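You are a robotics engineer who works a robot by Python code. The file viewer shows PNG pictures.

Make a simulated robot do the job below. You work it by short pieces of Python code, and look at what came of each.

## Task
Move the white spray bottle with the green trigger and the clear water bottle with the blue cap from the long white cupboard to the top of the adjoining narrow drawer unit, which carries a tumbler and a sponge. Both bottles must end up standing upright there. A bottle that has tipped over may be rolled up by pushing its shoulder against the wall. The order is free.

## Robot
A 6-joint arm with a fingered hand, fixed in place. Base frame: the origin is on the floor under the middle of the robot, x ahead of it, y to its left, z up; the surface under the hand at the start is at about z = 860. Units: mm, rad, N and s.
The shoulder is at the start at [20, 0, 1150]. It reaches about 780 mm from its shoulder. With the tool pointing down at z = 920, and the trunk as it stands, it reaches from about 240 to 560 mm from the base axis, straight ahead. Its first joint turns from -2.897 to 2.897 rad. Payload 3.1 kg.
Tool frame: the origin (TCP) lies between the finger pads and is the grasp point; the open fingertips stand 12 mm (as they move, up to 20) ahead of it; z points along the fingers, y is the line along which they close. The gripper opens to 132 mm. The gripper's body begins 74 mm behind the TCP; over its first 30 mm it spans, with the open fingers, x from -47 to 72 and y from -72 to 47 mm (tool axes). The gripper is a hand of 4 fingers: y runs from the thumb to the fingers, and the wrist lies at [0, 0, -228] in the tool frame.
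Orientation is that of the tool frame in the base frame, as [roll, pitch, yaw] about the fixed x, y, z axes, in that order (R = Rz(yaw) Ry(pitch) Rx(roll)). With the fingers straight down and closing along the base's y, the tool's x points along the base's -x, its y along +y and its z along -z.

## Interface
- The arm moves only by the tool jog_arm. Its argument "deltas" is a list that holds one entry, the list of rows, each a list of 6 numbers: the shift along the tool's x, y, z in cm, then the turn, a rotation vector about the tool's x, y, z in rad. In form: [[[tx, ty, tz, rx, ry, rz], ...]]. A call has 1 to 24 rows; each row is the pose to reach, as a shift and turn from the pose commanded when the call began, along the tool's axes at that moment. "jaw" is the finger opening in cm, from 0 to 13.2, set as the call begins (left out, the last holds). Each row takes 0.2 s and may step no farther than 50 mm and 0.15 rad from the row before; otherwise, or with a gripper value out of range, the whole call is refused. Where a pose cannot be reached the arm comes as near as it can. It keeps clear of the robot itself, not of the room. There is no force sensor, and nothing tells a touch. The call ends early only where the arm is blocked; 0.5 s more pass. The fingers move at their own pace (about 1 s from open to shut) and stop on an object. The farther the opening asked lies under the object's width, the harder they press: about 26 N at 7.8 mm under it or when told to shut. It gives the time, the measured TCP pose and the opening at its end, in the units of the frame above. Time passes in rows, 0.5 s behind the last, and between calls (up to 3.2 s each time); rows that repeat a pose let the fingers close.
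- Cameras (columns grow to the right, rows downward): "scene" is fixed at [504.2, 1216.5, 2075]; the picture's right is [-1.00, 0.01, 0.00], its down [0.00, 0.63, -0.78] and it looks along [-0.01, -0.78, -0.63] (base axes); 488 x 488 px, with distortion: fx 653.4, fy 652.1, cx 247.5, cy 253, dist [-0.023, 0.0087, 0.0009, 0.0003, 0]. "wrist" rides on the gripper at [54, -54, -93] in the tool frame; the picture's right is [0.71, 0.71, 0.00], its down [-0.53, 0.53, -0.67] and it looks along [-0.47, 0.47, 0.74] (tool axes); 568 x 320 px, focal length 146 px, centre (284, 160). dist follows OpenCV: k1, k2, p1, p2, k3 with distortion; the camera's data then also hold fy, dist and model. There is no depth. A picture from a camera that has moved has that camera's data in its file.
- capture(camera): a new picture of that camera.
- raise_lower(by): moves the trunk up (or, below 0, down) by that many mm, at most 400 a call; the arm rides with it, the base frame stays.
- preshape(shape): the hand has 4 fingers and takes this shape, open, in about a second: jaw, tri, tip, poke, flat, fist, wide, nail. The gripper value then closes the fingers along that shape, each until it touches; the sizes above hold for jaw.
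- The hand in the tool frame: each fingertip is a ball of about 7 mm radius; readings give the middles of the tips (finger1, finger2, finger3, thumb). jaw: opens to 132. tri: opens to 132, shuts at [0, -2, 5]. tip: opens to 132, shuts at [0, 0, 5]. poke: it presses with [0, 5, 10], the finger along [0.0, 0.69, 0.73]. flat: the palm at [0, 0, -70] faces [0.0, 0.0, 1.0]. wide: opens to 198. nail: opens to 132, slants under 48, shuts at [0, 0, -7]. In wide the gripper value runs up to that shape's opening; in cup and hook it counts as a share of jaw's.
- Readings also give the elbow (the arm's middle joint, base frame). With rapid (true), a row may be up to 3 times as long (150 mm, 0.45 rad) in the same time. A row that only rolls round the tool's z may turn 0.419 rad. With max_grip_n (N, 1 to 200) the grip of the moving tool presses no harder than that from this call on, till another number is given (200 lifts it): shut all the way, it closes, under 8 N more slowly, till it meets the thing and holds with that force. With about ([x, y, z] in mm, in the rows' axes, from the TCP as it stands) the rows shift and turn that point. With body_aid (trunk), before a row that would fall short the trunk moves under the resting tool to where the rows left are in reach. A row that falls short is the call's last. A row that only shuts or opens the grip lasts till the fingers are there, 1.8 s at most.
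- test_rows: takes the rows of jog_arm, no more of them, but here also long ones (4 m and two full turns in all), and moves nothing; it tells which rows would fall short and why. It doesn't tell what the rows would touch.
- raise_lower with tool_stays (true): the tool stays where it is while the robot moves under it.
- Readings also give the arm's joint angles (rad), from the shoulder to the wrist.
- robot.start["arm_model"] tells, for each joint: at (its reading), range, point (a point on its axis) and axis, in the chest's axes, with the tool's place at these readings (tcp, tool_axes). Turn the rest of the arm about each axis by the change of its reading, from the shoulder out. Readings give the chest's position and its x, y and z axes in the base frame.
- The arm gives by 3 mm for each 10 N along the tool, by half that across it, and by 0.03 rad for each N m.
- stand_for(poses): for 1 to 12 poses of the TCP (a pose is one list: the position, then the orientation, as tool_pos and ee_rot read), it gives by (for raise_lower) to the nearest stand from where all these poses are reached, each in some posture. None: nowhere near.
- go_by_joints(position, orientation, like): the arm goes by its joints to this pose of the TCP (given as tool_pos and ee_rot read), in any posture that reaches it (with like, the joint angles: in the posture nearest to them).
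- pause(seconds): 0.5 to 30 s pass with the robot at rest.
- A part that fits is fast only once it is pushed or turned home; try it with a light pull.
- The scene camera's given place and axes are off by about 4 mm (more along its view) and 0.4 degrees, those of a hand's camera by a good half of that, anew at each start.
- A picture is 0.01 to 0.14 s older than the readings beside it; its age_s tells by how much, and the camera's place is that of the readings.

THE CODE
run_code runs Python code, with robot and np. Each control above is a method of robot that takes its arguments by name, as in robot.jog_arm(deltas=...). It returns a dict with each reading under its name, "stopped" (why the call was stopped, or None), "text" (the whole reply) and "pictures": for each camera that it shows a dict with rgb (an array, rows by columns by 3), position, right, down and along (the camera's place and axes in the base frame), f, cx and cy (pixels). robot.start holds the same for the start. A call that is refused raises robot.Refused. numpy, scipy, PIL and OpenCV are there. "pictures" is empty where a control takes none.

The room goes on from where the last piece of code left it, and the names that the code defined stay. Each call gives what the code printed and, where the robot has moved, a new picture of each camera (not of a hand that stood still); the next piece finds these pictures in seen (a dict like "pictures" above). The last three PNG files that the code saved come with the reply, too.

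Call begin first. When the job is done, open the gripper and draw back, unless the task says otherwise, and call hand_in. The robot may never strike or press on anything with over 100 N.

Request:
begin()

```text
The code runs in /workdir/runs/start0.
time_s: 0.0
tool_pos: [364.4, 161.4, 1238.8]
ee_rot: [-3.141, 0.001, -3.141]
gripper_width: 132.1
shape: jaw
fingertips: [[72.8, 0.0, 5.7], [-0.5, 71.3, 4.9], [-71.6, -0.6, 5.0], [0.2, -73.2, 4.7]]
joint angles: [-0.436, 0.305, 0.0, 1.145, 0.0, 1.691, -1.134]
elbow: [122.4, 46.3, 1403.0]
trunk travel left (down, up): [-275.0, 111.0]
chest position: [1.7, 1.2, 1148.7]
chest axes: [[1.0, 0.0, -0.0009], [0.0, 1.0, -0.0011], [0.0009, 0.0011, 1.0]]
at 0 s; pictures: scene, wrist
```

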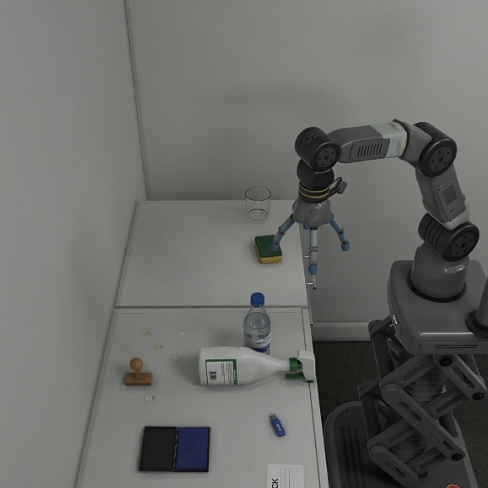

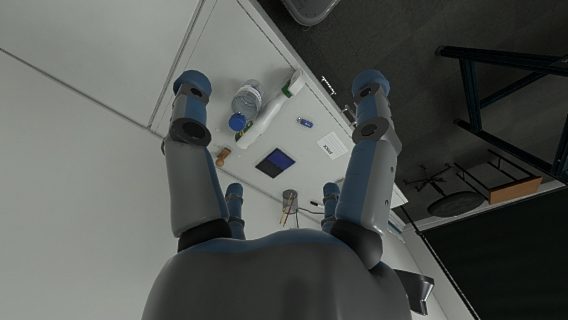

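```python
import numpy as np, cv2
from PIL import Image
s=robot.start
for k,v in s.items():
    if k!='pictures': print(k,':',v)
for c,p in s['pictures'].items():
    print(c,{k:v for k,v in p.items() if k!='rgb'})
im=s['pictures']['scene']['rgb']
Image.fromarray(im).crop((90,160,370,488)).resize((1120,1312),Image.BICUBIC).save('a.png')
Image.fromarray(s['pictures']['wrist']['rgb']).resize((1704,960),Image.BICUBIC).save('b.png')
```

```text
stopped : None
text : time_s: 0.0
tool_pos: [364.4, 161.4, 1238.8]
ee_rot: [-3.141, 0.001, -3.141]
gripper_width: 132.1
shape: jaw
fingertips: [[72.8, 0.0, 5.7], [-0.5, 71.3, 4.9], [-71.6, -0.6, 5.0], [0.2, -73.2, 4.7]]
joint angles: [-0.436, 0.305, 0.0, 1.145, 0.0, 1.691, -1.134]
elbow: [122.4, 46.3, 1403.0]
trunk travel left (down, up): [-275.0, 111.0]
chest position: [1.7, 1.2, 1148.7]
chest axes: [[1.0, 0.0, -0.0009], [0.0, 1.0, -0.0011], [0.0009, 0.0011, 1.0]]
time_s : 0.0
tool_pos : [364.4, 161.4, 1238.8]
ee_rot : [-3.141, 0.001, -3.141]
gripper_width : 132.1
shape : jaw
fingertips : [[72.8, 0.0, 5.7], [-0.5, 71.3, 4.9], [-71.6, -0.6, 5.0], [0.2, -73.2, 4.7]]
joint angles : [-0.436, 0.305, 0.0, 1.145, 0.0, 1.691, -1.134]
elbow : [122.4, 46.3, 1403.0]
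trunk travel left (down, up) : [-275.0, 111.0]
chest position : [1.7, 1.2, 1148.7]
chest axes : [[1.0, 0.0, -0.0009], [0.0, 1.0, -0.0011], [0.0009, 0.0011, 1.0]]
arm_model : {'at': [-0.43563, 0.30473, 0.0, 1.14546, -0.00017, 1.69122, -1.13516], 'range': [[-2.86234, 2.86234], [-1.46608, 2.05949], [0.0, 0.0], [0.03491, 2.56563], [-2.86234, 2.86234], [-2.00713, 2.00713], [-3.00197, 3.00197]], 'point': [[19.1, -1.1, -150.4], [18.9, -1.3, 0.7], [41.3, 9.1, 79.4], [122.5, 46.8, 252.8], [196.6, 81.2, 296.7], [362.1, 158.2, 319.0], [362.1, 158.3, 249.0]], 'axis': [[0.0009, 0.0011, -1.0], [-0.422, 0.9066, 0.0006], [0.0, 0.0, 0.0], [-0.422, 0.9066, 0.0006], [0.8999, 0.4188, 0.1216], [-0.4219, 0.9066, 0.0005], [0.001, 0.001, -1.0]], 'slides': [False, False, False, False, False, False, False], 'tcp': [362.3, 158.4, 91.1], 'tool_axes': [[-1.0, 0.0001, -0.001], [0.0001, 1.0, 0.001], [0.001, 0.001, -1.0]]}
scene {'position': array([ 504.2, 1216.5, 2075. ]), 'right': array([-1.    ,  0.0073,  0.    ]), 'down': array([ 0.0046,  0.6265, -0.7794]), 'along': array([-0.0057, -0.7794, -0.6265]), 'f': 653.4, 'cx': 247.5, 'cy': 253.0, 'fy': 652.1, 'dist': array([-0.023 ,  0.0087,  0.0009,  0.0003,  0.    ]), 'model': 'radial', 'age_s': 0.102}
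wrist {'position': array([ 311.6,  108.4, 1333.2]), 'right': array([-0.7073,  0.7069, -0.0011]), 'down': array([0.5255, 0.527 , 0.6679]), 'along': array([ 0.4727,  0.4718, -0.7443]), 'f': 146.0, 'cx': 284.0, 'cy': 160.0, 'age_s': 0.119}
at 0 s; pictures: a.png, b.png
```

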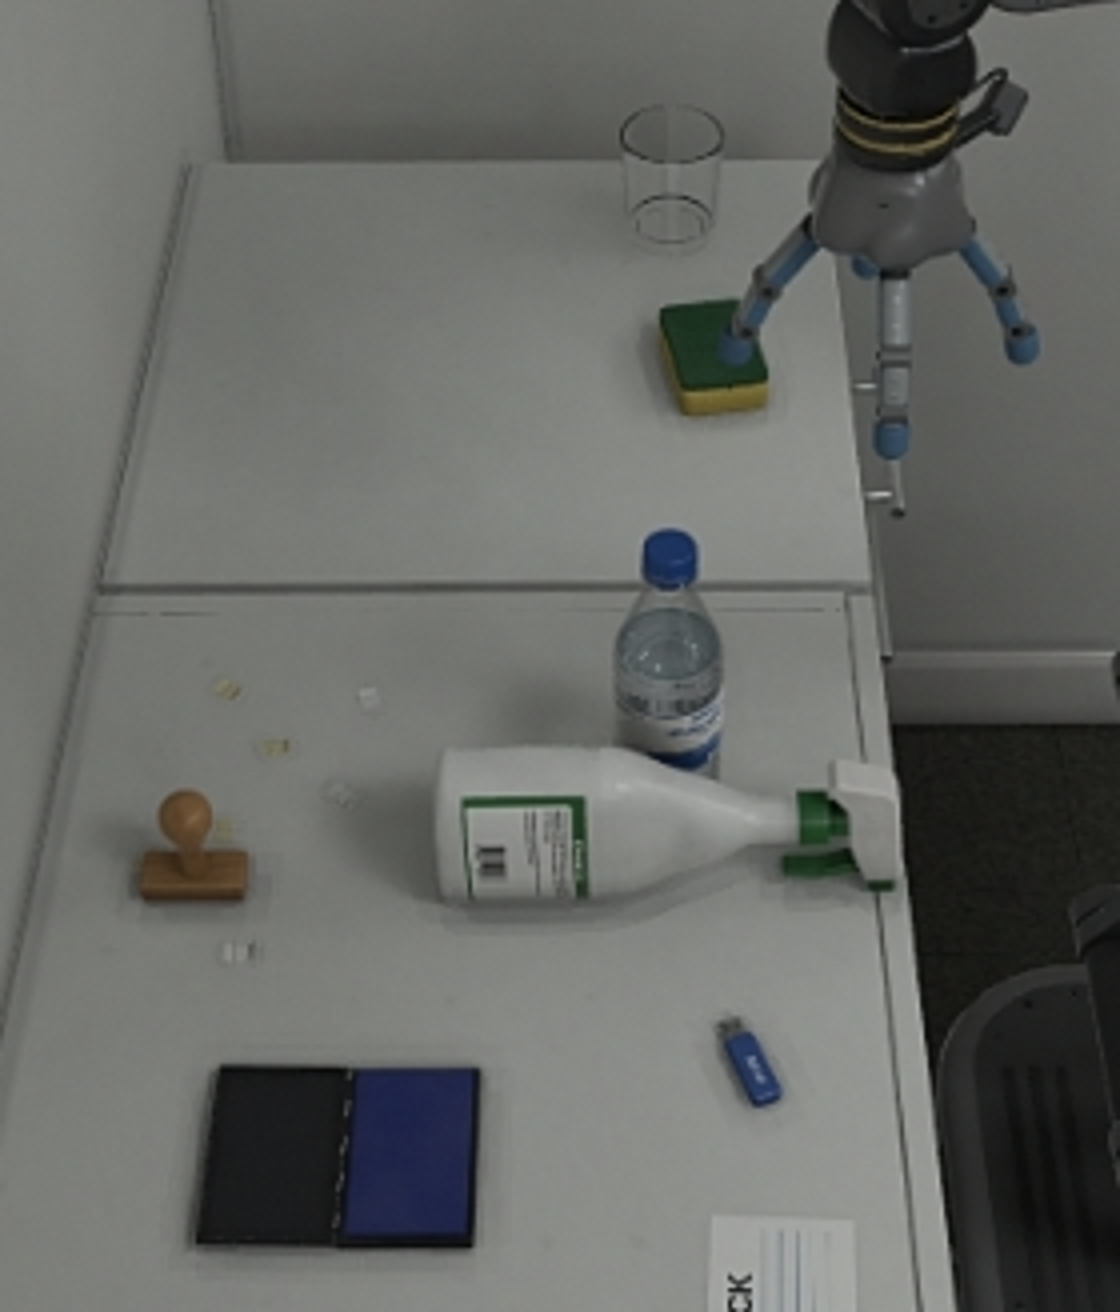

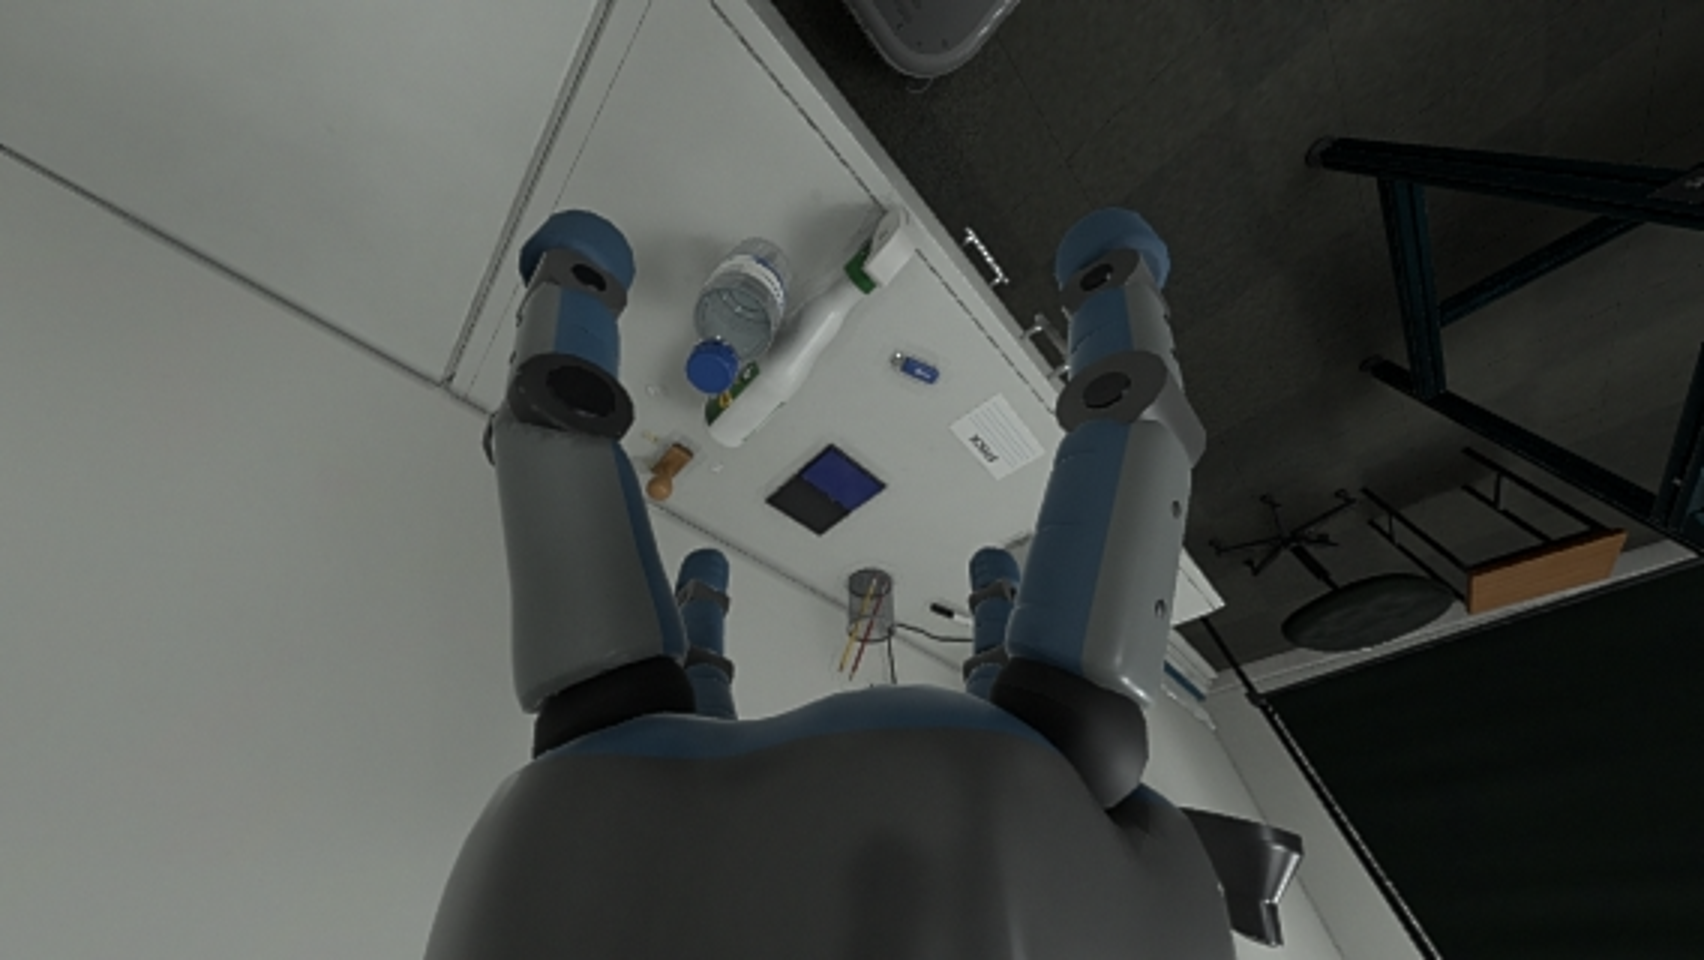

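```python
from scipy.spatial.transform import Rotation as Rot
np.set_printoptions(precision=3,suppress=True,linewidth=150)
def ray(p,u,v):
    fy=p.get('fy',p['f'])
    if 'dist' in p:
        K=np.array([[p['f'],0,p['cx']],[0,fy,p['cy']],[0,0,1]])
        x,y=cv2.undistortPoints(np.array([[[u,v]]],float),K,np.array(p['dist']))[0,0]
    else:
        x=(u-p['cx'])/p['f'];y=(v-p['cy'])/fy
    d=np.array(p['along'])+x*np.array(p['right'])+y*np.array(p['down'])
    return np.array(p['position'],float),d/np.linalg.norm(d)
def onz(p,u,v,z):
    o,d=ray(p,u,v);return o+d*(z-o[2])/d[2]
def onax(p,u,v,ax,val):
    o,d=ray(p,u,v);return o+d*(val-o[ax])/d[ax]
def tri(*obs):
    A=np.zeros((3,3));b=np.zeros(3);R=[]
    for p,u,v in obs:
        o,d=ray(p,u,v);M=np.eye(3)-np.outer(d,d);A+=M;b+=M@o;R.append((o,M))
    X=np.linalg.solve(A,b)
    return X,[round(float(np.linalg.norm(M@(X-o))),1) for o,M in R]
def proj(p,X):
    X=np.atleast_2d(np.array(X,float))-np.array(p['position'])
    z=X@p['along'];x=X@p['right']/z;y=X@p['down']/z
    if 'dist' in p:
        k1,k2,p1,p2,k3=p['dist'];r2=x*x+y*y;f=1+k1*r2+k2*r2**2+k3*r2**3
        x,y=x*f+2*p1*x*y+p2*(r2+2*x*x),y*f+p1*(r2+2*y*y)+2*p2*x*y
    return np.stack([p['cx']+p['f']*x,p['cy']+p.get('fy',p['f'])*y],1)
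S0=s['pictures']['scene'];W0=s['pictures']['wrist']
def sa(x,y): return (S0,90+(x+.5)/4-.5,160+(y+.5)/4-.5)
def wb(x,y): return (W0,(x+.5)/3-.5,(y+.5)/3-.5)
print('cap',tri(sa(670,548),wb(711,368)))
print('usb',tri(sa(752,1070),wb(920,370)))
print('stamp knob',tri(sa(186,815),wb(659,487)))
print('pad corner',tri(sa(480,1068),wb(833,444)))
print('pad corner2',tri(sa(474,1244),wb(886,486)))
print('pad corner3',tri(sa(218,1067),wb(767,498)))
print('card corner',tri(sa(712,1216),wb(950,426)))
print('card corner',tri(sa(853,1220),wb(1001,393)))
print('junction wall',tri(sa(98,590),wb(447,381)))
print('collar',tri(sa(815,812),wb(860,272)))
print('head back',tri(sa(865,765),wb(890,255)))
print('base top',tri(sa(445,752),wb(728,440)))
for n,(x,y) in dict(d_fl=(868,585),d_bl=(103,583),d_br=(190,163),d_fr=(832,160),sponge=(712,350),tumbler=(670,228),cup_f=(950,1310)).items():
    print(n,onz(*sa(x,y),860))
```

```text
cap (array([ 472.226,  136.846, 1078.757]), [3.1, 3.1])
usb (array([430.003, 334.296, 870.324]), [1.2, 1.2])
stamp knob (array([752.813, 198.995, 927.704]), [2.7, 2.7])
pad corner (array([579.113, 334.949, 872.922]), [2.6, 2.6])
pad corner2 (array([579.864, 442.106, 870.093]), [0.8, 0.8])
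pad corner3 (array([722.676, 334.529, 871.901]), [4.4, 4.4])
card corner (array([454.22 , 424.455, 867.012]), [1.9, 1.9])
card corner (array([380.703, 428.008, 868.415]), [1.4, 1.4])
junction wall (array([849.934, -56.052, 861.274]), [5.7, 5.7])
collar (array([391.118, 196.772, 928.377]), [0.7, 0.7])
head back (array([361.444, 195.583, 965.77 ]), [2.0, 2.0])
base top (array([595.781, 202.801, 978.93 ]), [8.4, 8.4])
d_fl [335.393 -65.876 860.   ]
d_bl [851.718 -71.494 860.   ]
d_br [ 855.733 -575.813  860.   ]
d_fr [ 325.37  -576.069  860.   ]
sponge [ 432.529 -322.792  860.   ]
tumbler [ 461.085 -480.388  860.   ]
cup_f [335.182 475.486 860.   ]
at 0 s; pictures: none, as the robot has not moved
```

```python
cur={'r':s}
def pose():
    r=cur['r'];return np.array(r['tool_pos'],float),Rot.from_euler('xyz',r['ee_rot'])
def upd(r,q=False):
    cur['r']=r
    if not q: print('t',r['time_s'],'pos',r['tool_pos'],'rot',r['ee_rot'],'w',r['gripper_width'],'q',r['joint angles'],'stopped',r['stopped'])
    return r
def mkrows(way,step=25,astep=0.1,base=None):
    p0,R0=base if base is not None else pose()
    rows=[];pa,Ra=p0,R0
    for pb,Rb in way:
        pb=np.array(pb,float)
        rv=(Ra.inv()*Rb).as_rotvec()
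        n=max(1,int(np.ceil(max(np.linalg.norm(pb-pa)/step,np.linalg.norm(rv)/astep))))
        for i in range(1,n+1):
            p=pa+(pb-pa)*i/n;R=Ra*Rot.from_rotvec(rv*i/n)
            rows.append((p,R))
        pa,Ra=pb,Rb
    return rows
def rel(rows,base):
    p0,R0=base
    return [[float(x) for x in list(R0.inv().apply(p-p0)/10)+list((R0.inv()*R).as_rotvec())] for p,R in rows]
cmd={'pose':None}
def cpose(): return cmd['pose'] if cmd['pose'] is not None else pose()
def move(way,step=25,astep=0.1,q=False,**kw):
    base=cpose();rows=mkrows(way,step,astep,base)
    for i in range(0,len(rows),24):
        ch=rows[i:i+24]
        r=robot.jog_arm(deltas=[rel(ch,base)],**kw);upd(r,True)
        base=ch[-1];cmd['pose']=base
        p,R=pose();e=np.linalg.norm(p-base[0]);ea=(R.inv()*base[1]).magnitude()
        if r['stopped'] or e>8 or ea>0.08:
            print('!! off',e,ea,r['text']);cmd['pose']=None;break
    upd(r,q);return r
def test(way,step=60,astep=0.3):
    base=cpose();rows=mkrows(way,step,astep,base)
    r=robot.test_rows(deltas=[rel(rows,base)]);print(r['text']);return r
def grip(w,n=1,**kw):
    r=robot.jog_arm(deltas=[[[0,0,0,0,0,0]]*n],jaw=w/10,**kw);upd(r);print(r['fingertips']);return r
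def down(yaw): # yaw 0: start orientation
    return Rot.from_euler('z',yaw)*Rot.from_matrix([[-1,0,0],[0,1,0],[0,0,-1]])
def show(p,name,box=None,k=3,pts=None):
    im=Image.fromarray(p['rgb'])
    if box is None: box=(0,0,im.width,im.height)
    im=im.crop(box).resize(((box[2]-box[0])*k,(box[3]-box[1])*k),Image.BICUBIC)
    a=np.array(im)
    if pts is not None:
        for u,v in proj(p,pts):
            cv2.circle(a,(int((u+.5-box[0])*k),int((v+.5-box[1])*k)),2,(255,0,0),-1)
    Image.fromarray(a).save(name)
    return lambda x,y:(p,box[0]+(x+.5)/k-.5,box[1]+(y+.5)/k-.5)
test([([420,200,1170],down(0))])
r=move([([420,200,1170],down(0))])
W1=robot.capture(camera='wrist')['pictures']['wrist']
w1=show(W1,'a.png')
```

```text
every row is in reach
fingertips at the last pose, as now bent (base frame): [[347.0, 198.0, 1166.0], [419.0, 270.0, 1166.0], [491.0, 198.0, 1166.0], [419.0, 125.0, 1166.0]]
t 2.0 pos [418.7, 199.7, 1171.3] rot [-3.141, -0.001, -3.141] w 132.1 q [-0.463, 0.56, 0.0, 1.0, 0.0, 1.581, -1.108] stopped None
at 2 s; pictures: scene, wrist, a.png
```

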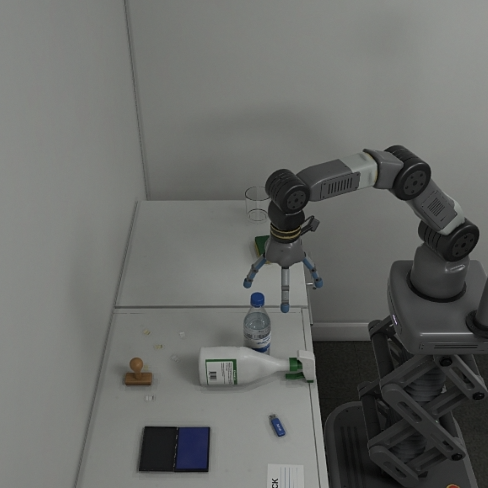

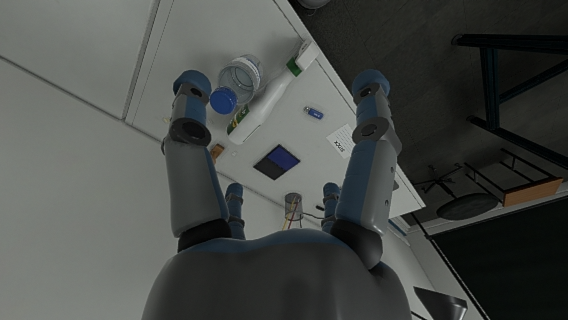

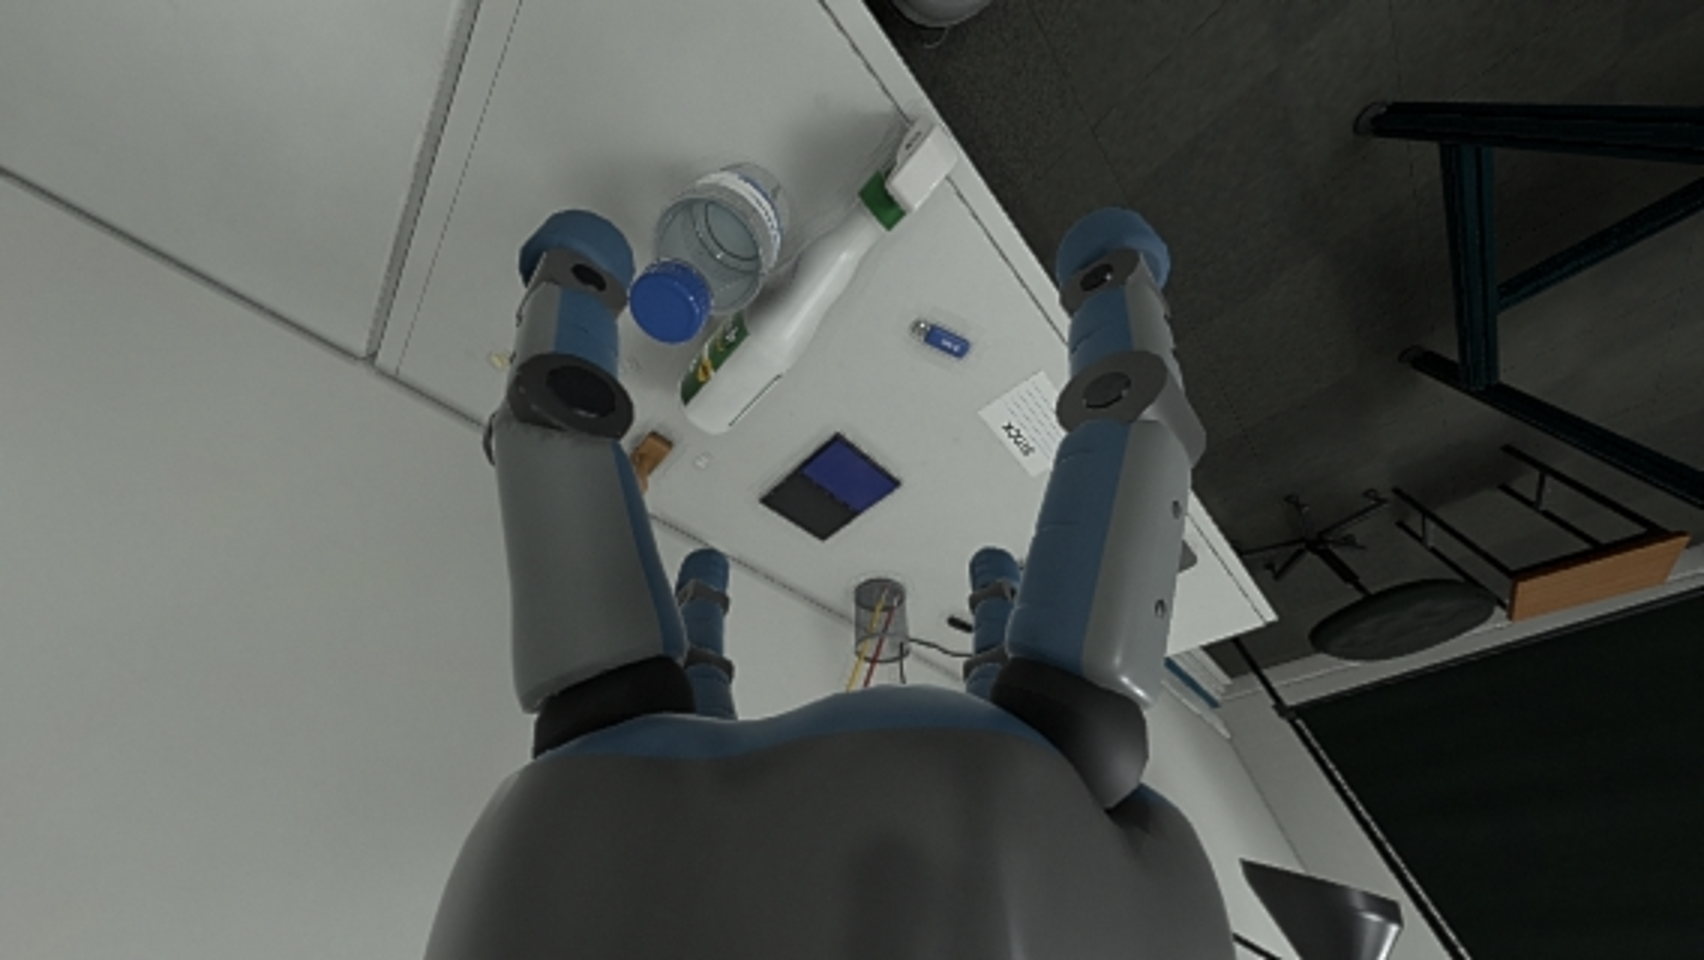

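```python
print(tri(sa(670,545),wb(710,370),w1(666,304)))
r=move([([472,137,1150],down(0))])
W2=robot.capture(camera='wrist')['pictures']['wrist']
w2=show(W2,'a.png')
test([([472,137,1150],down(-np.pi/2))])
r=move([([472,137,1150],down(-np.pi/2))],astep=0.14)
W3=robot.capture(camera='wrist')['pictures']['wrist']
w3=show(W3,'b.png')
```

```text
(array([ 471.342,  136.878, 1080.24 ]), [4.2, 2.0, 2.4])
t 3.4 pos [470.6, 135.3, 1151.4] rot [-3.14, -0.003, -3.141] w 132.1 q [-0.29, 0.688, 0.0, 0.864, 0.0, 1.592, -1.281] stopped None
every row is in reach
fingertips at the last pose, as now bent (base frame): [[471.0, 207.0, 1146.0], [543.0, 135.0, 1146.0], [471.0, 63.0, 1146.0], [398.0, 135.0, 1146.0]]
t 6.4 pos [472.3, 136.6, 1151.1] rot [3.141, -0.001, 1.569] w 132.1 q [-0.29, 0.681, 0.0, 0.871, 0.003, 1.588, 0.291] stopped None
at 6 s; pictures: scene, wrist, a.png, b.png
```

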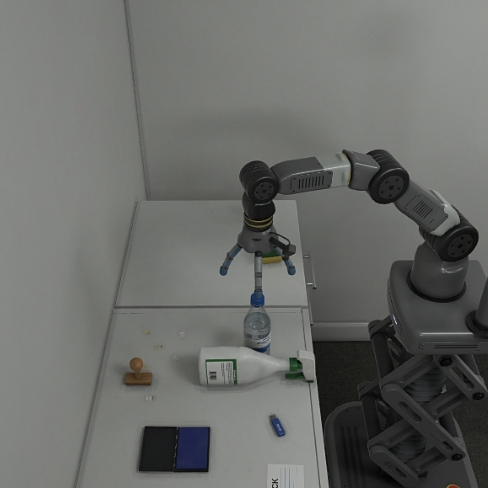

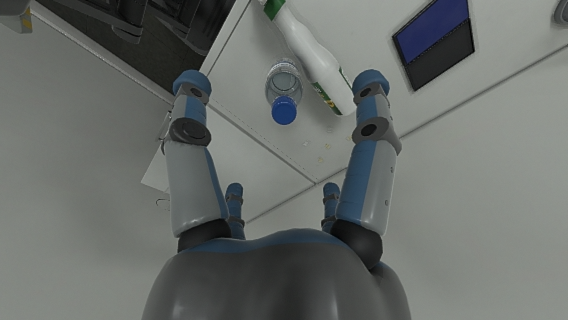

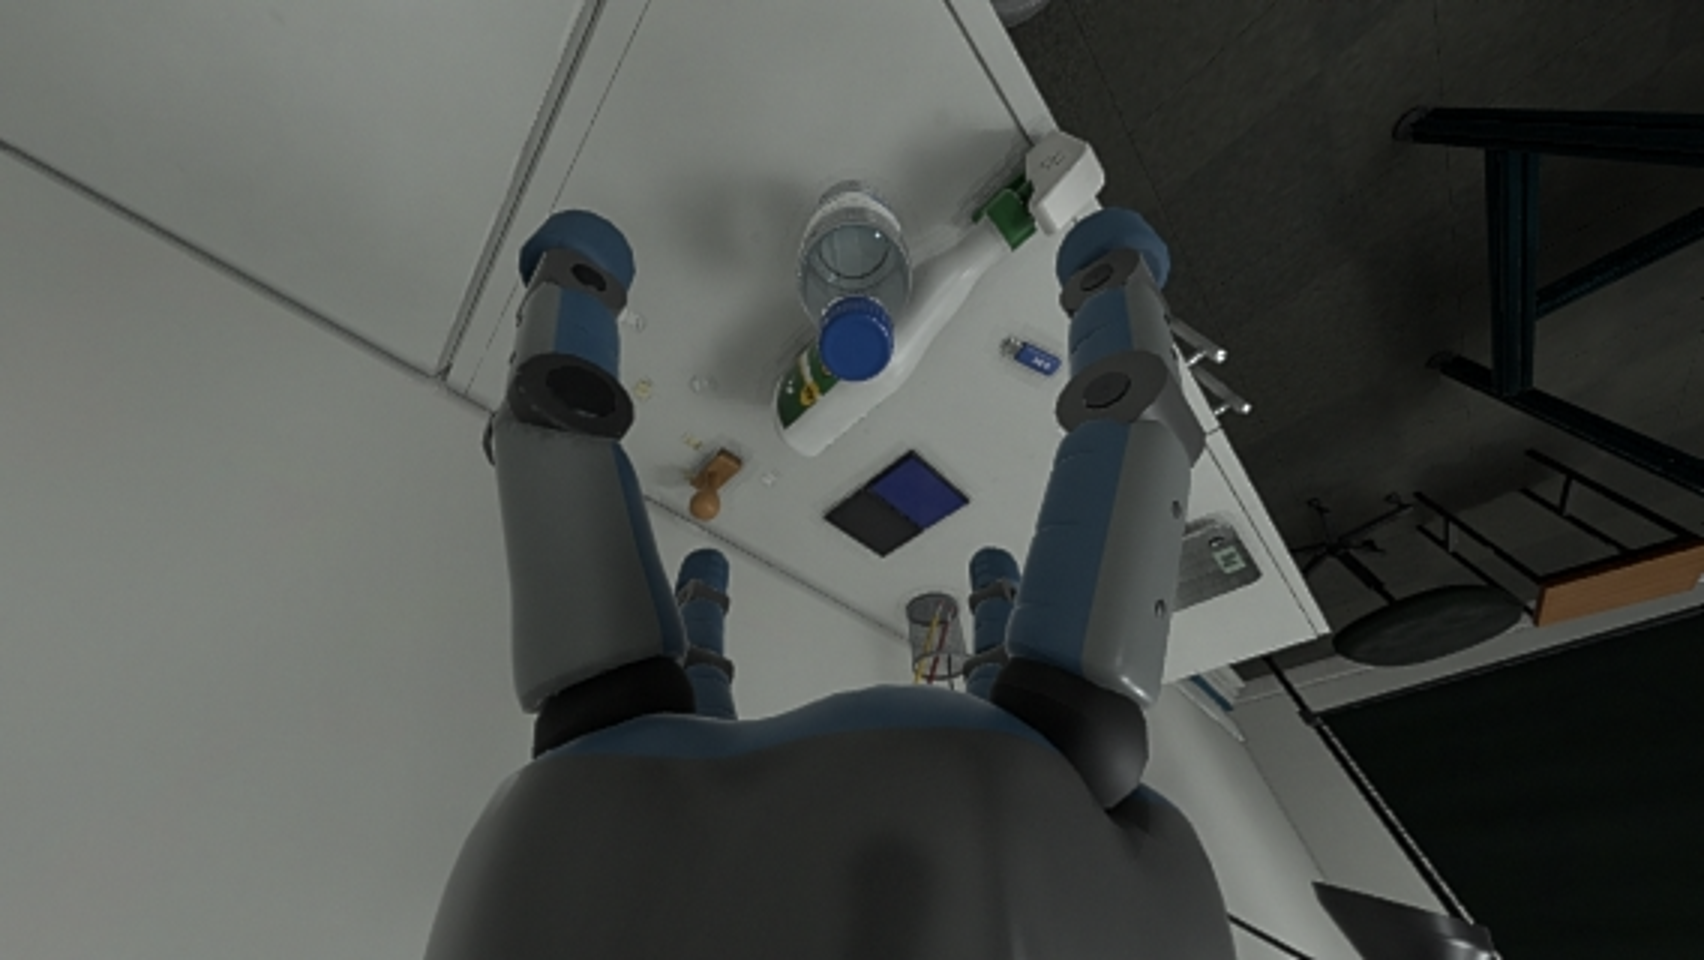

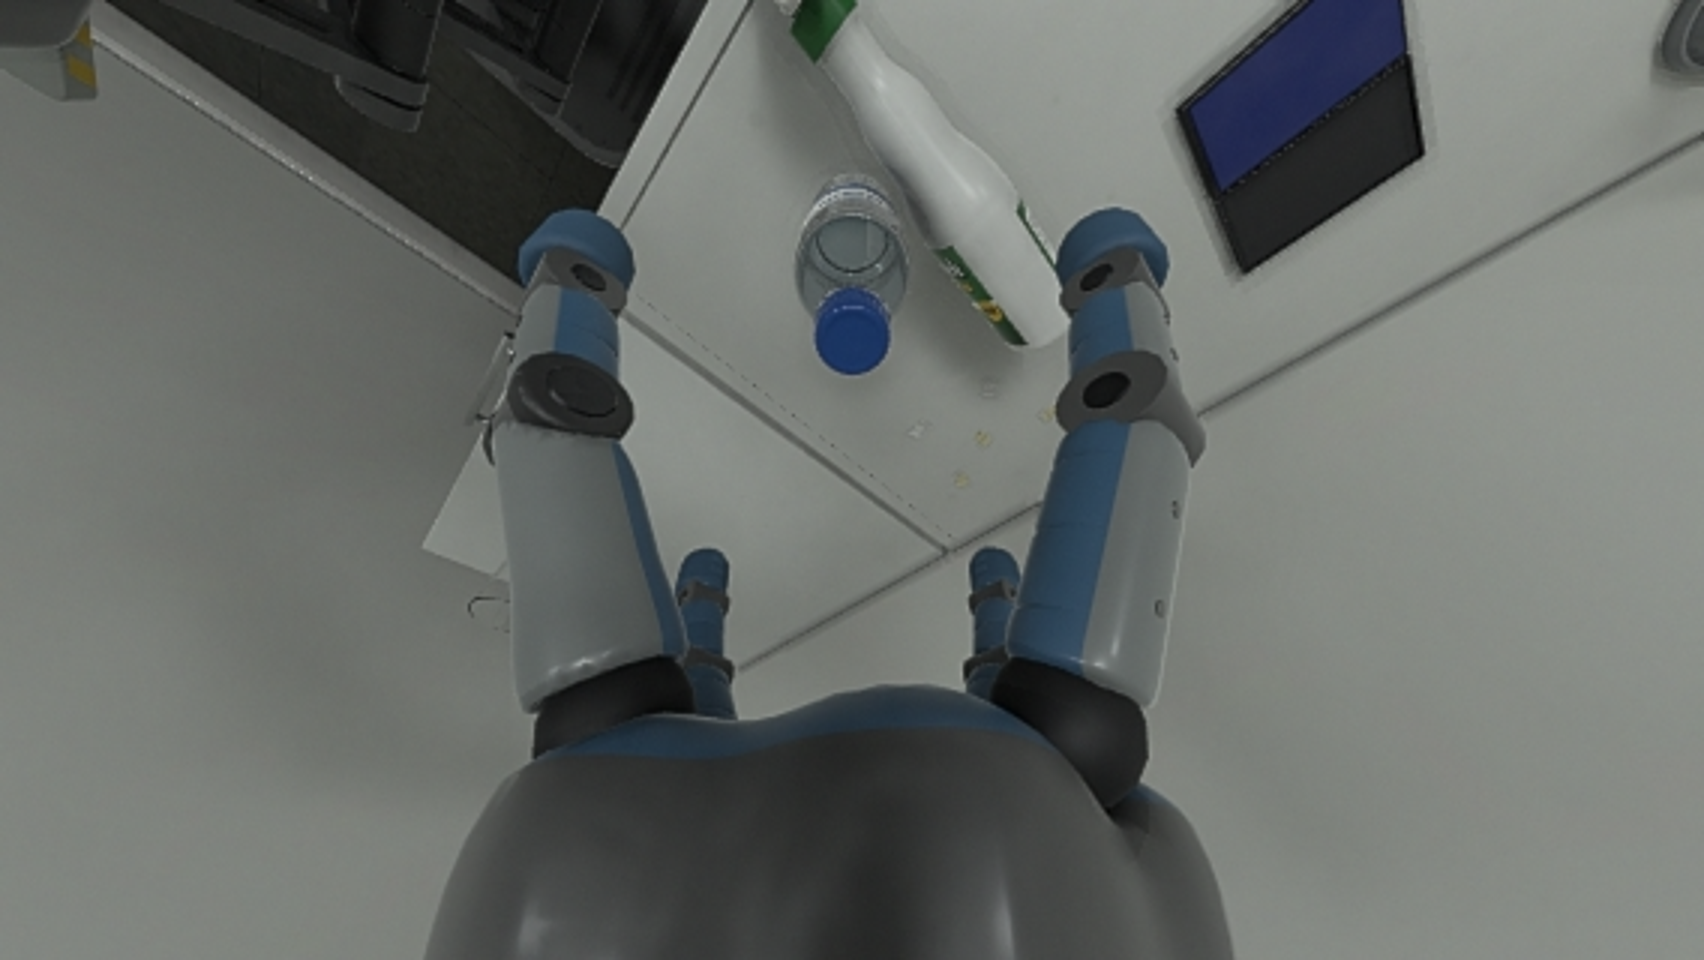

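```python
print('cap top',tri(w1(666,306),w2(857,346),w3(852,340)))
print('cap top',tri(sa(670,545),w1(666,306),w2(857,346),w3(852,340)))
print('pad c1',tri(w1(838,433),w2(913,450),w3(1176,110)))
print('pad c1',tri(sa(480,1068),w1(838,433),w2(913,450),w3(1176,110)))
print('pad c3',tri(sa(218,1067),w1(760,498),w2(824,516),w3(1244,274)))
print('junction',tri(w1(370,362),w2(442,377),w3(948,551)))
print('junction',tri(sa(98,590),w1(370,362),w2(442,377),w3(948,551)))
print('collar',tri(w1(882,203),w2(1012,222),w3(822,25)))
print('base top',tri(w1(718,431),w2(810,454),w3(1040,345)))
print('label top corner',tri(w1(741,316),w3(948,246)), tri(w1(686,405),w2(785,427),w3(1026,344)))
print('label back',tri(sa(585,798),w1(781,376),w3(1020,203)))
for nm,P in [('a',[450,-150,1070]),('b',[520,-150,1070]),('c',[400,-140,1070]),('d',[560,-160,1070])]:
    print(nm); test([([472,137,1130],down(-np.pi/2)),(P,down(-np.pi/2))])
```

```text
cap top (array([ 471.521,  137.393, 1077.673]), [0.7, 0.7, 0.4])
cap top (array([ 471.705,  136.82 , 1080.351]), [3.9, 2.3, 0.3, 1.4])
pad c1 (array([575.147, 330.36 , 874.554]), [0.6, 0.6, 1.1])
pad c1 (array([578.45 , 332.569, 869.881]), [3.3, 0.3, 1.0, 2.4])
pad c3 (array([722.407, 333.517, 870.256]), [4.9, 2.5, 1.8, 1.4])
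junction (array([840.569, -48.98 , 867.172]), [1.6, 0.6, 1.2])
junction (array([849.216, -53.547, 862.047]), [6.8, 1.6, 3.0, 3.2])
collar (array([392.138, 196.282, 933.617]), [0.9, 0.5, 0.5])
base top (array([ 565.1  ,  194.624, 1013.39 ]), [11.1, 4.9, 6.5])
label top corner (array([520.095, 178.042, 924.804]), [2.2, 2.2]) (array([591.326, 182.338, 966.713]), [1.0, 0.8, 1.1])
label back (array([519.808, 220.712, 965.478]), [3.6, 0.4, 3.3])
a
every row is in reach
fingertips at the last pose, as now bent (base frame): [[449.0, -80.0, 1066.0], [521.0, -152.0, 1066.0], [449.0, -224.0, 1066.0], [376.0, -152.0, 1066.0]]
b
every row is in reach
fingertips at the last pose, as now bent (base frame): [[519.0, -80.0, 1066.0], [591.0, -152.0, 1066.0], [519.0, -224.0, 1066.0], [446.0, -152.0, 1066.0]]
c
every row is in reach
fingertips at the last pose, as now bent (base frame): [[399.0, -70.0, 1066.0], [471.0, -142.0, 1066.0], [399.0, -214.0, 1066.0], [326.0, -141.0, 1066.0]]
d
would fall short: row 6, 7 (row 6: the arm is stretched; short by 18.0 mm and 0.0 rad; no clear posture reaches the last pose from here; it does with the tool turned by [0.0, -0.524, 0.0] rad about the base axes; with body_aid the robot looks for a place from which the rows are in reach)
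fingertips at the last pose, as now bent (base frame): [[559.0, -90.0, 1066.0], [631.0, -162.0, 1066.0], [559.0, -234.0, 1066.0], [486.0, -162.0, 1066.0]]
at 6 s; pictures: scene, wrist
```

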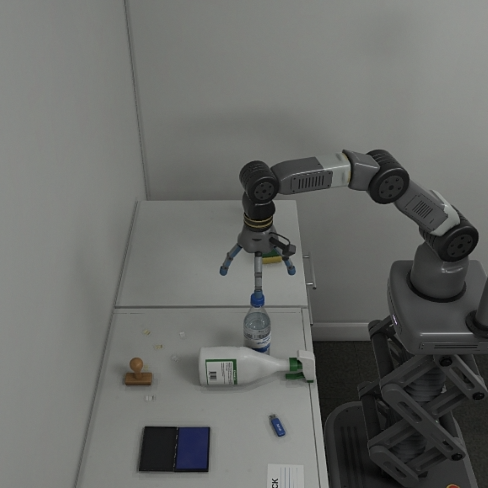

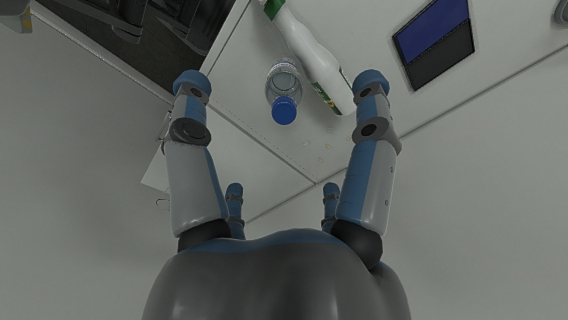

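```python
r=move([([430,-130,1150],down(-np.pi/2))])
W4=robot.capture(camera='wrist')['pictures']['wrist']
w4=show(W4,'a.png')
r=move([([430,-260,1080],down(-np.pi/4))])
W5=robot.capture(camera='wrist')['pictures']['wrist']
w5=show(W5,'b.png')
```

```text
t 9.7 pos [429.6, -131.9, 1152.0] rot [3.141, -0.002, 1.57] w 132.1 q [0.314, 0.48, 0.0, 1.204, 0.003, 1.457, -0.314] stopped None
t 11.9 pos [428.8, -262.7, 1080.0] rot [3.141, 0.003, 2.36] w 132.1 q [0.574, 0.754, 0.0, 1.005, 0.0, 1.381, -1.363] stopped None
at 12 s; pictures: scene, wrist, a.png, b.png
```

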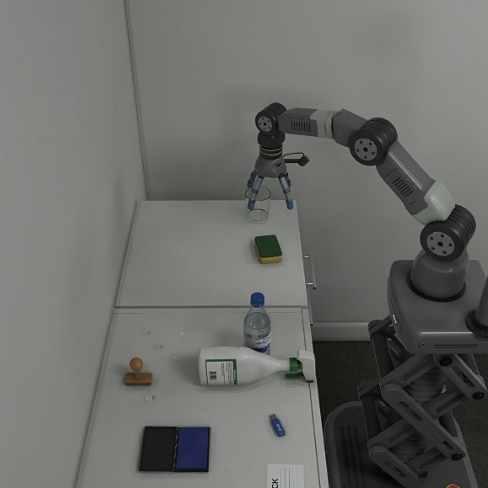

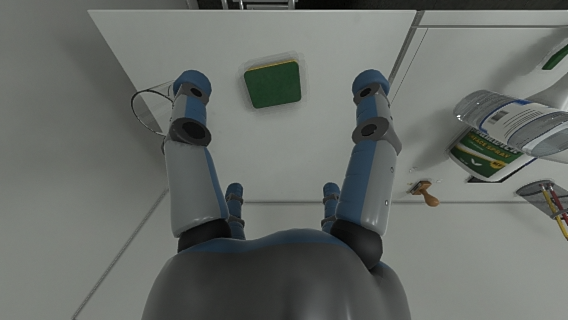

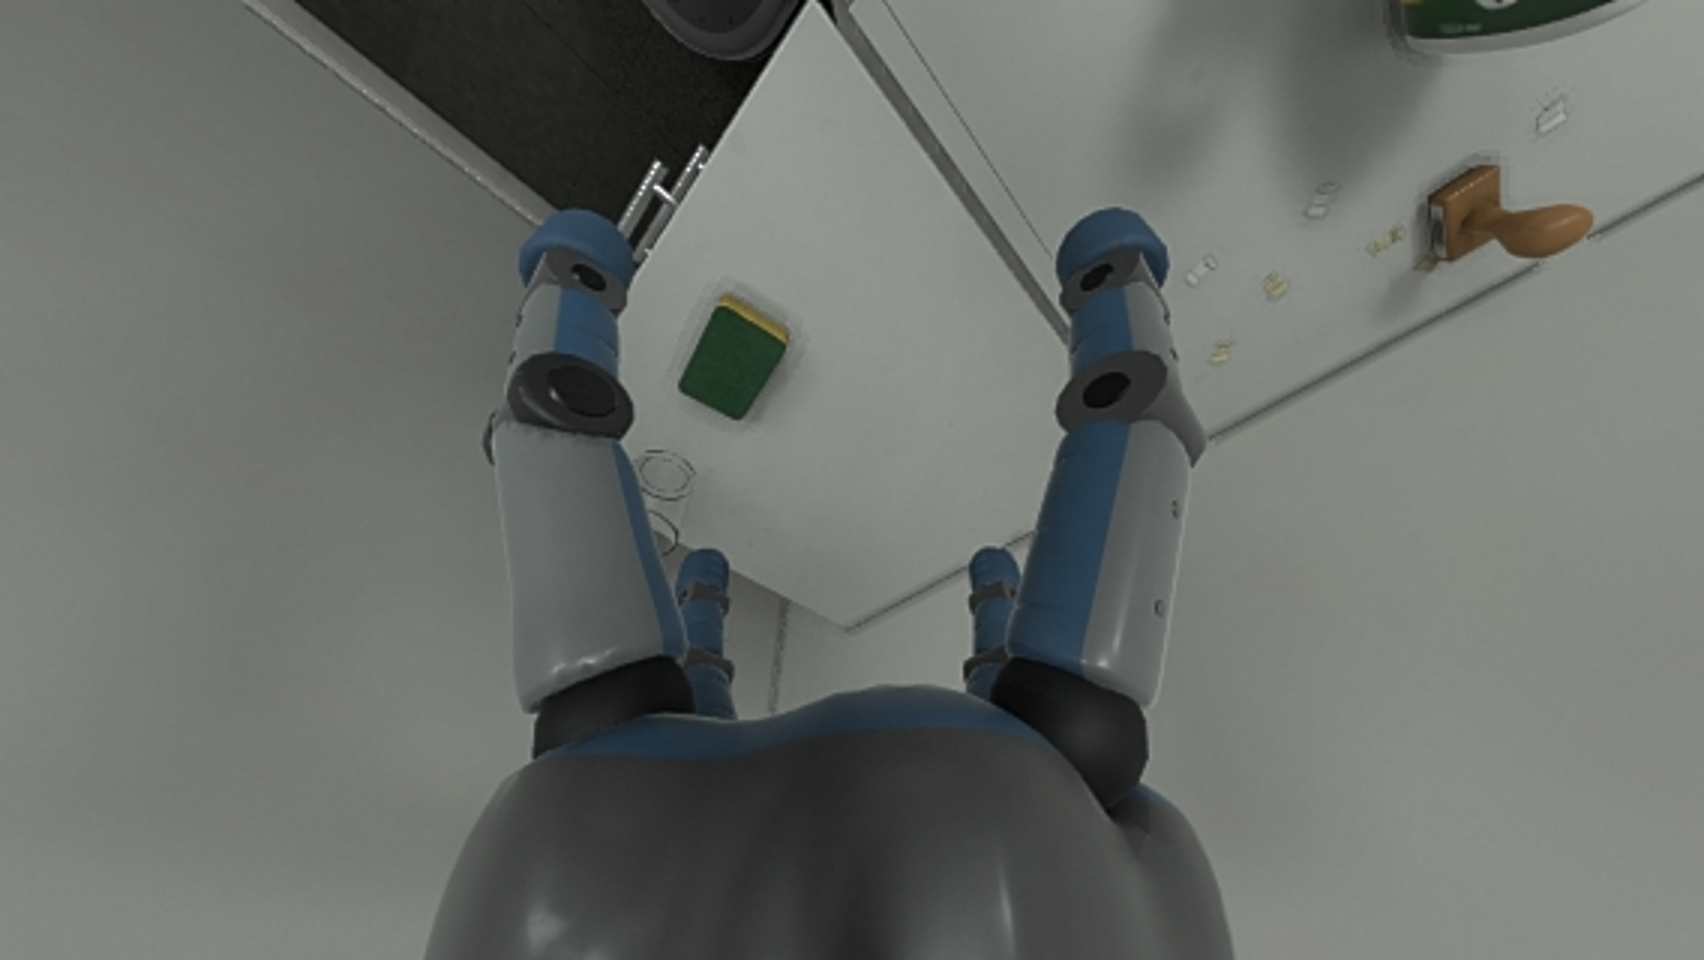

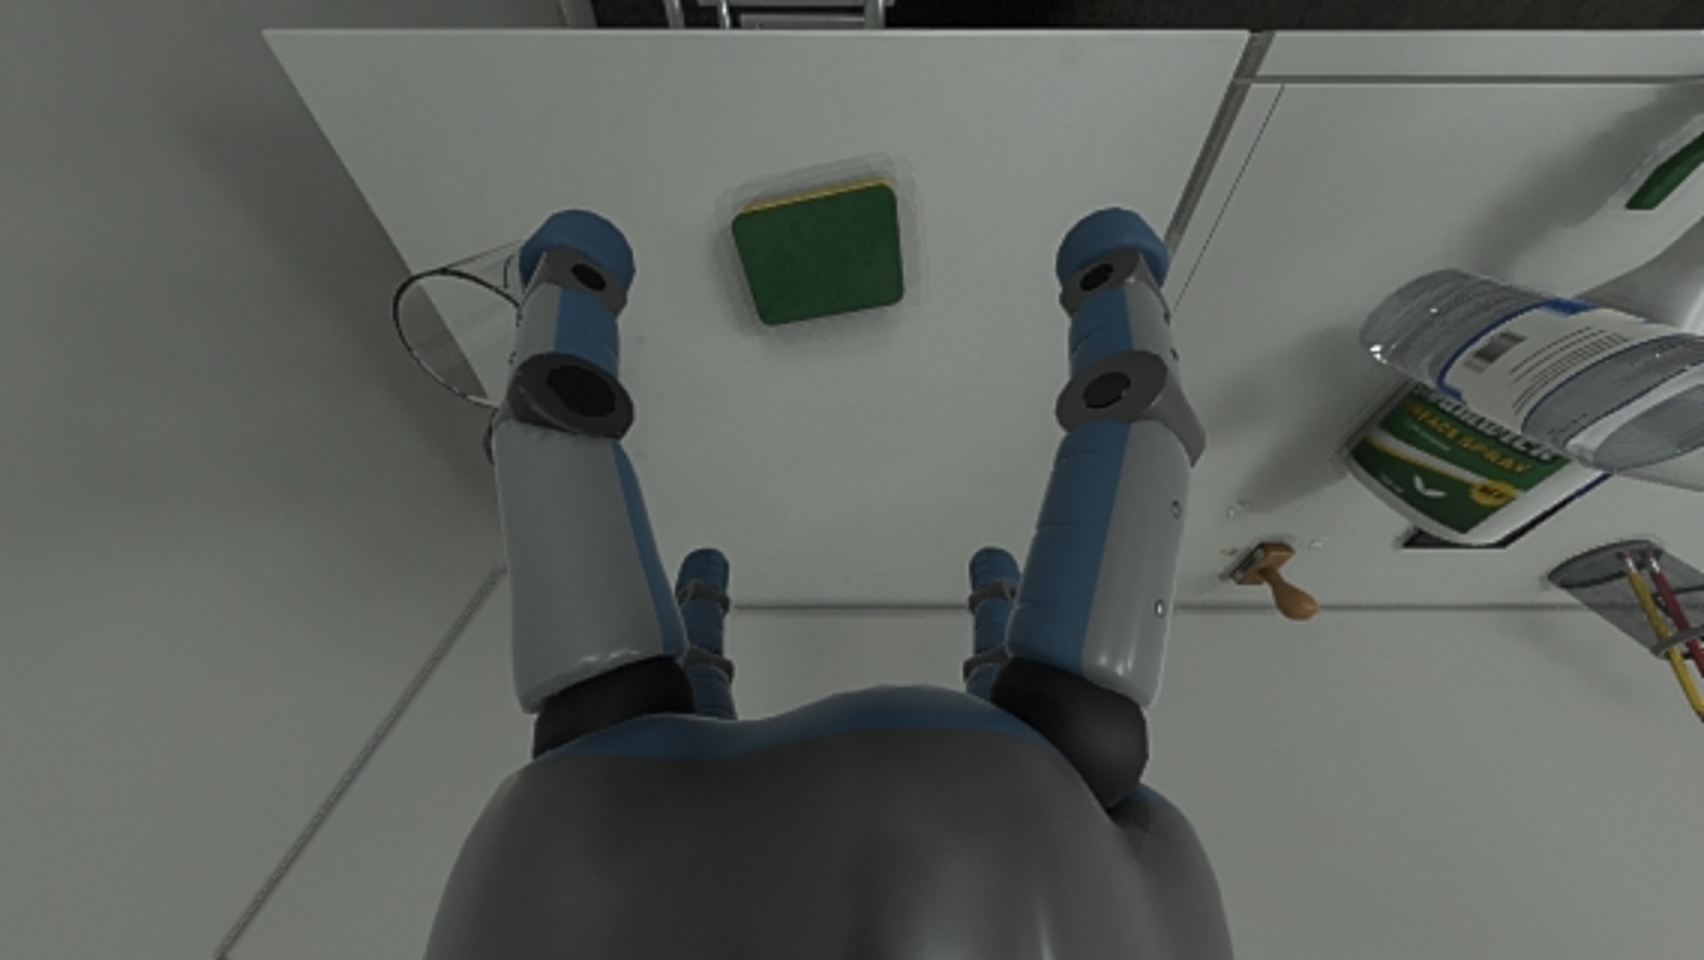

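```python
print('front-left',tri(w4(817,1),w5(1248,31)),tri(sa(868,583),w4(817,1),w5(1248,31)))
print('front-right',tri(w3(422,546),w5(263,31)),tri(sa(828,161),w3(422,546),w5(263,31)))
print('cupboard inner corner',tri(w4(884,2),w5(1284,85)),tri(sa(843,612),w5(1284,85)))
print('sponge',tri(w4(733,362),w5(820,255)),tri(sa(712,343),w4(733,362),w5(820,255)))
print('back right',onz(*w4(846,628),862))
print('tumbler',onz(*w4(665,474),870), tri(w4(665,474),sa(670,220)))
print('pad corner',tri(w5(1403,547),w3(1244,274)))
r=move([([430,-200,1150],down(-np.pi/4)),([471.5,137,1150],down(-np.pi/4))])
r=move([([471.5,137,1110],down(-np.pi/4))],step=15,jaw=9.0)
W6=robot.capture(camera='wrist')['pictures']['wrist']
w6=show(W6,'a.png',pts=[[471.5,137.2,1079]])
```

```text
front-left (array([332.981, -64.228, 859.017]), [0.9, 0.9]) (array([333.996, -65.271, 861.873]), [1.6, 0.9, 1.9])
front-right (array([ 331.093, -567.607,  851.287]), [0.9, 0.9]) (array([ 330.831, -564.592,  858.166]), [7.3, 4.9, 2.8])
cupboard inner corner (array([357.453, -36.447, 863.542]), [5.3, 5.3]) (array([353.355, -36.159, 863.581]), [1.2, 1.2])
sponge (array([ 430.184, -283.148,  879.653]), [0.3, 0.3]) (array([ 429.847, -280.765,  894.081]), [6.4, 5.4, 3.4])
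back right [ 845.162 -562.485  862.   ]
tumbler [ 455.838 -457.592  870.   ] (array([ 457.679, -448.866,  884.797]), [6.1, 6.1])
pad corner (array([723.973, 335.456, 867.616]), [0.5, 0.5])
t 16.6 pos [470.4, 135.5, 1152.7] rot [-3.141, 0.002, 2.359] w 132.1 q [-0.29, 0.677, 0.0, 0.876, -0.002, 1.587, -0.497] stopped None
t 17.7 pos [469.8, 134.8, 1111.0] rot [-3.139, 0.002, 2.359] w 83.8 q [-0.29, 0.665, 0.0, 1.047, -0.002, 1.428, -0.496] stopped None
at 18 s; pictures: scene, wrist, a.png
```

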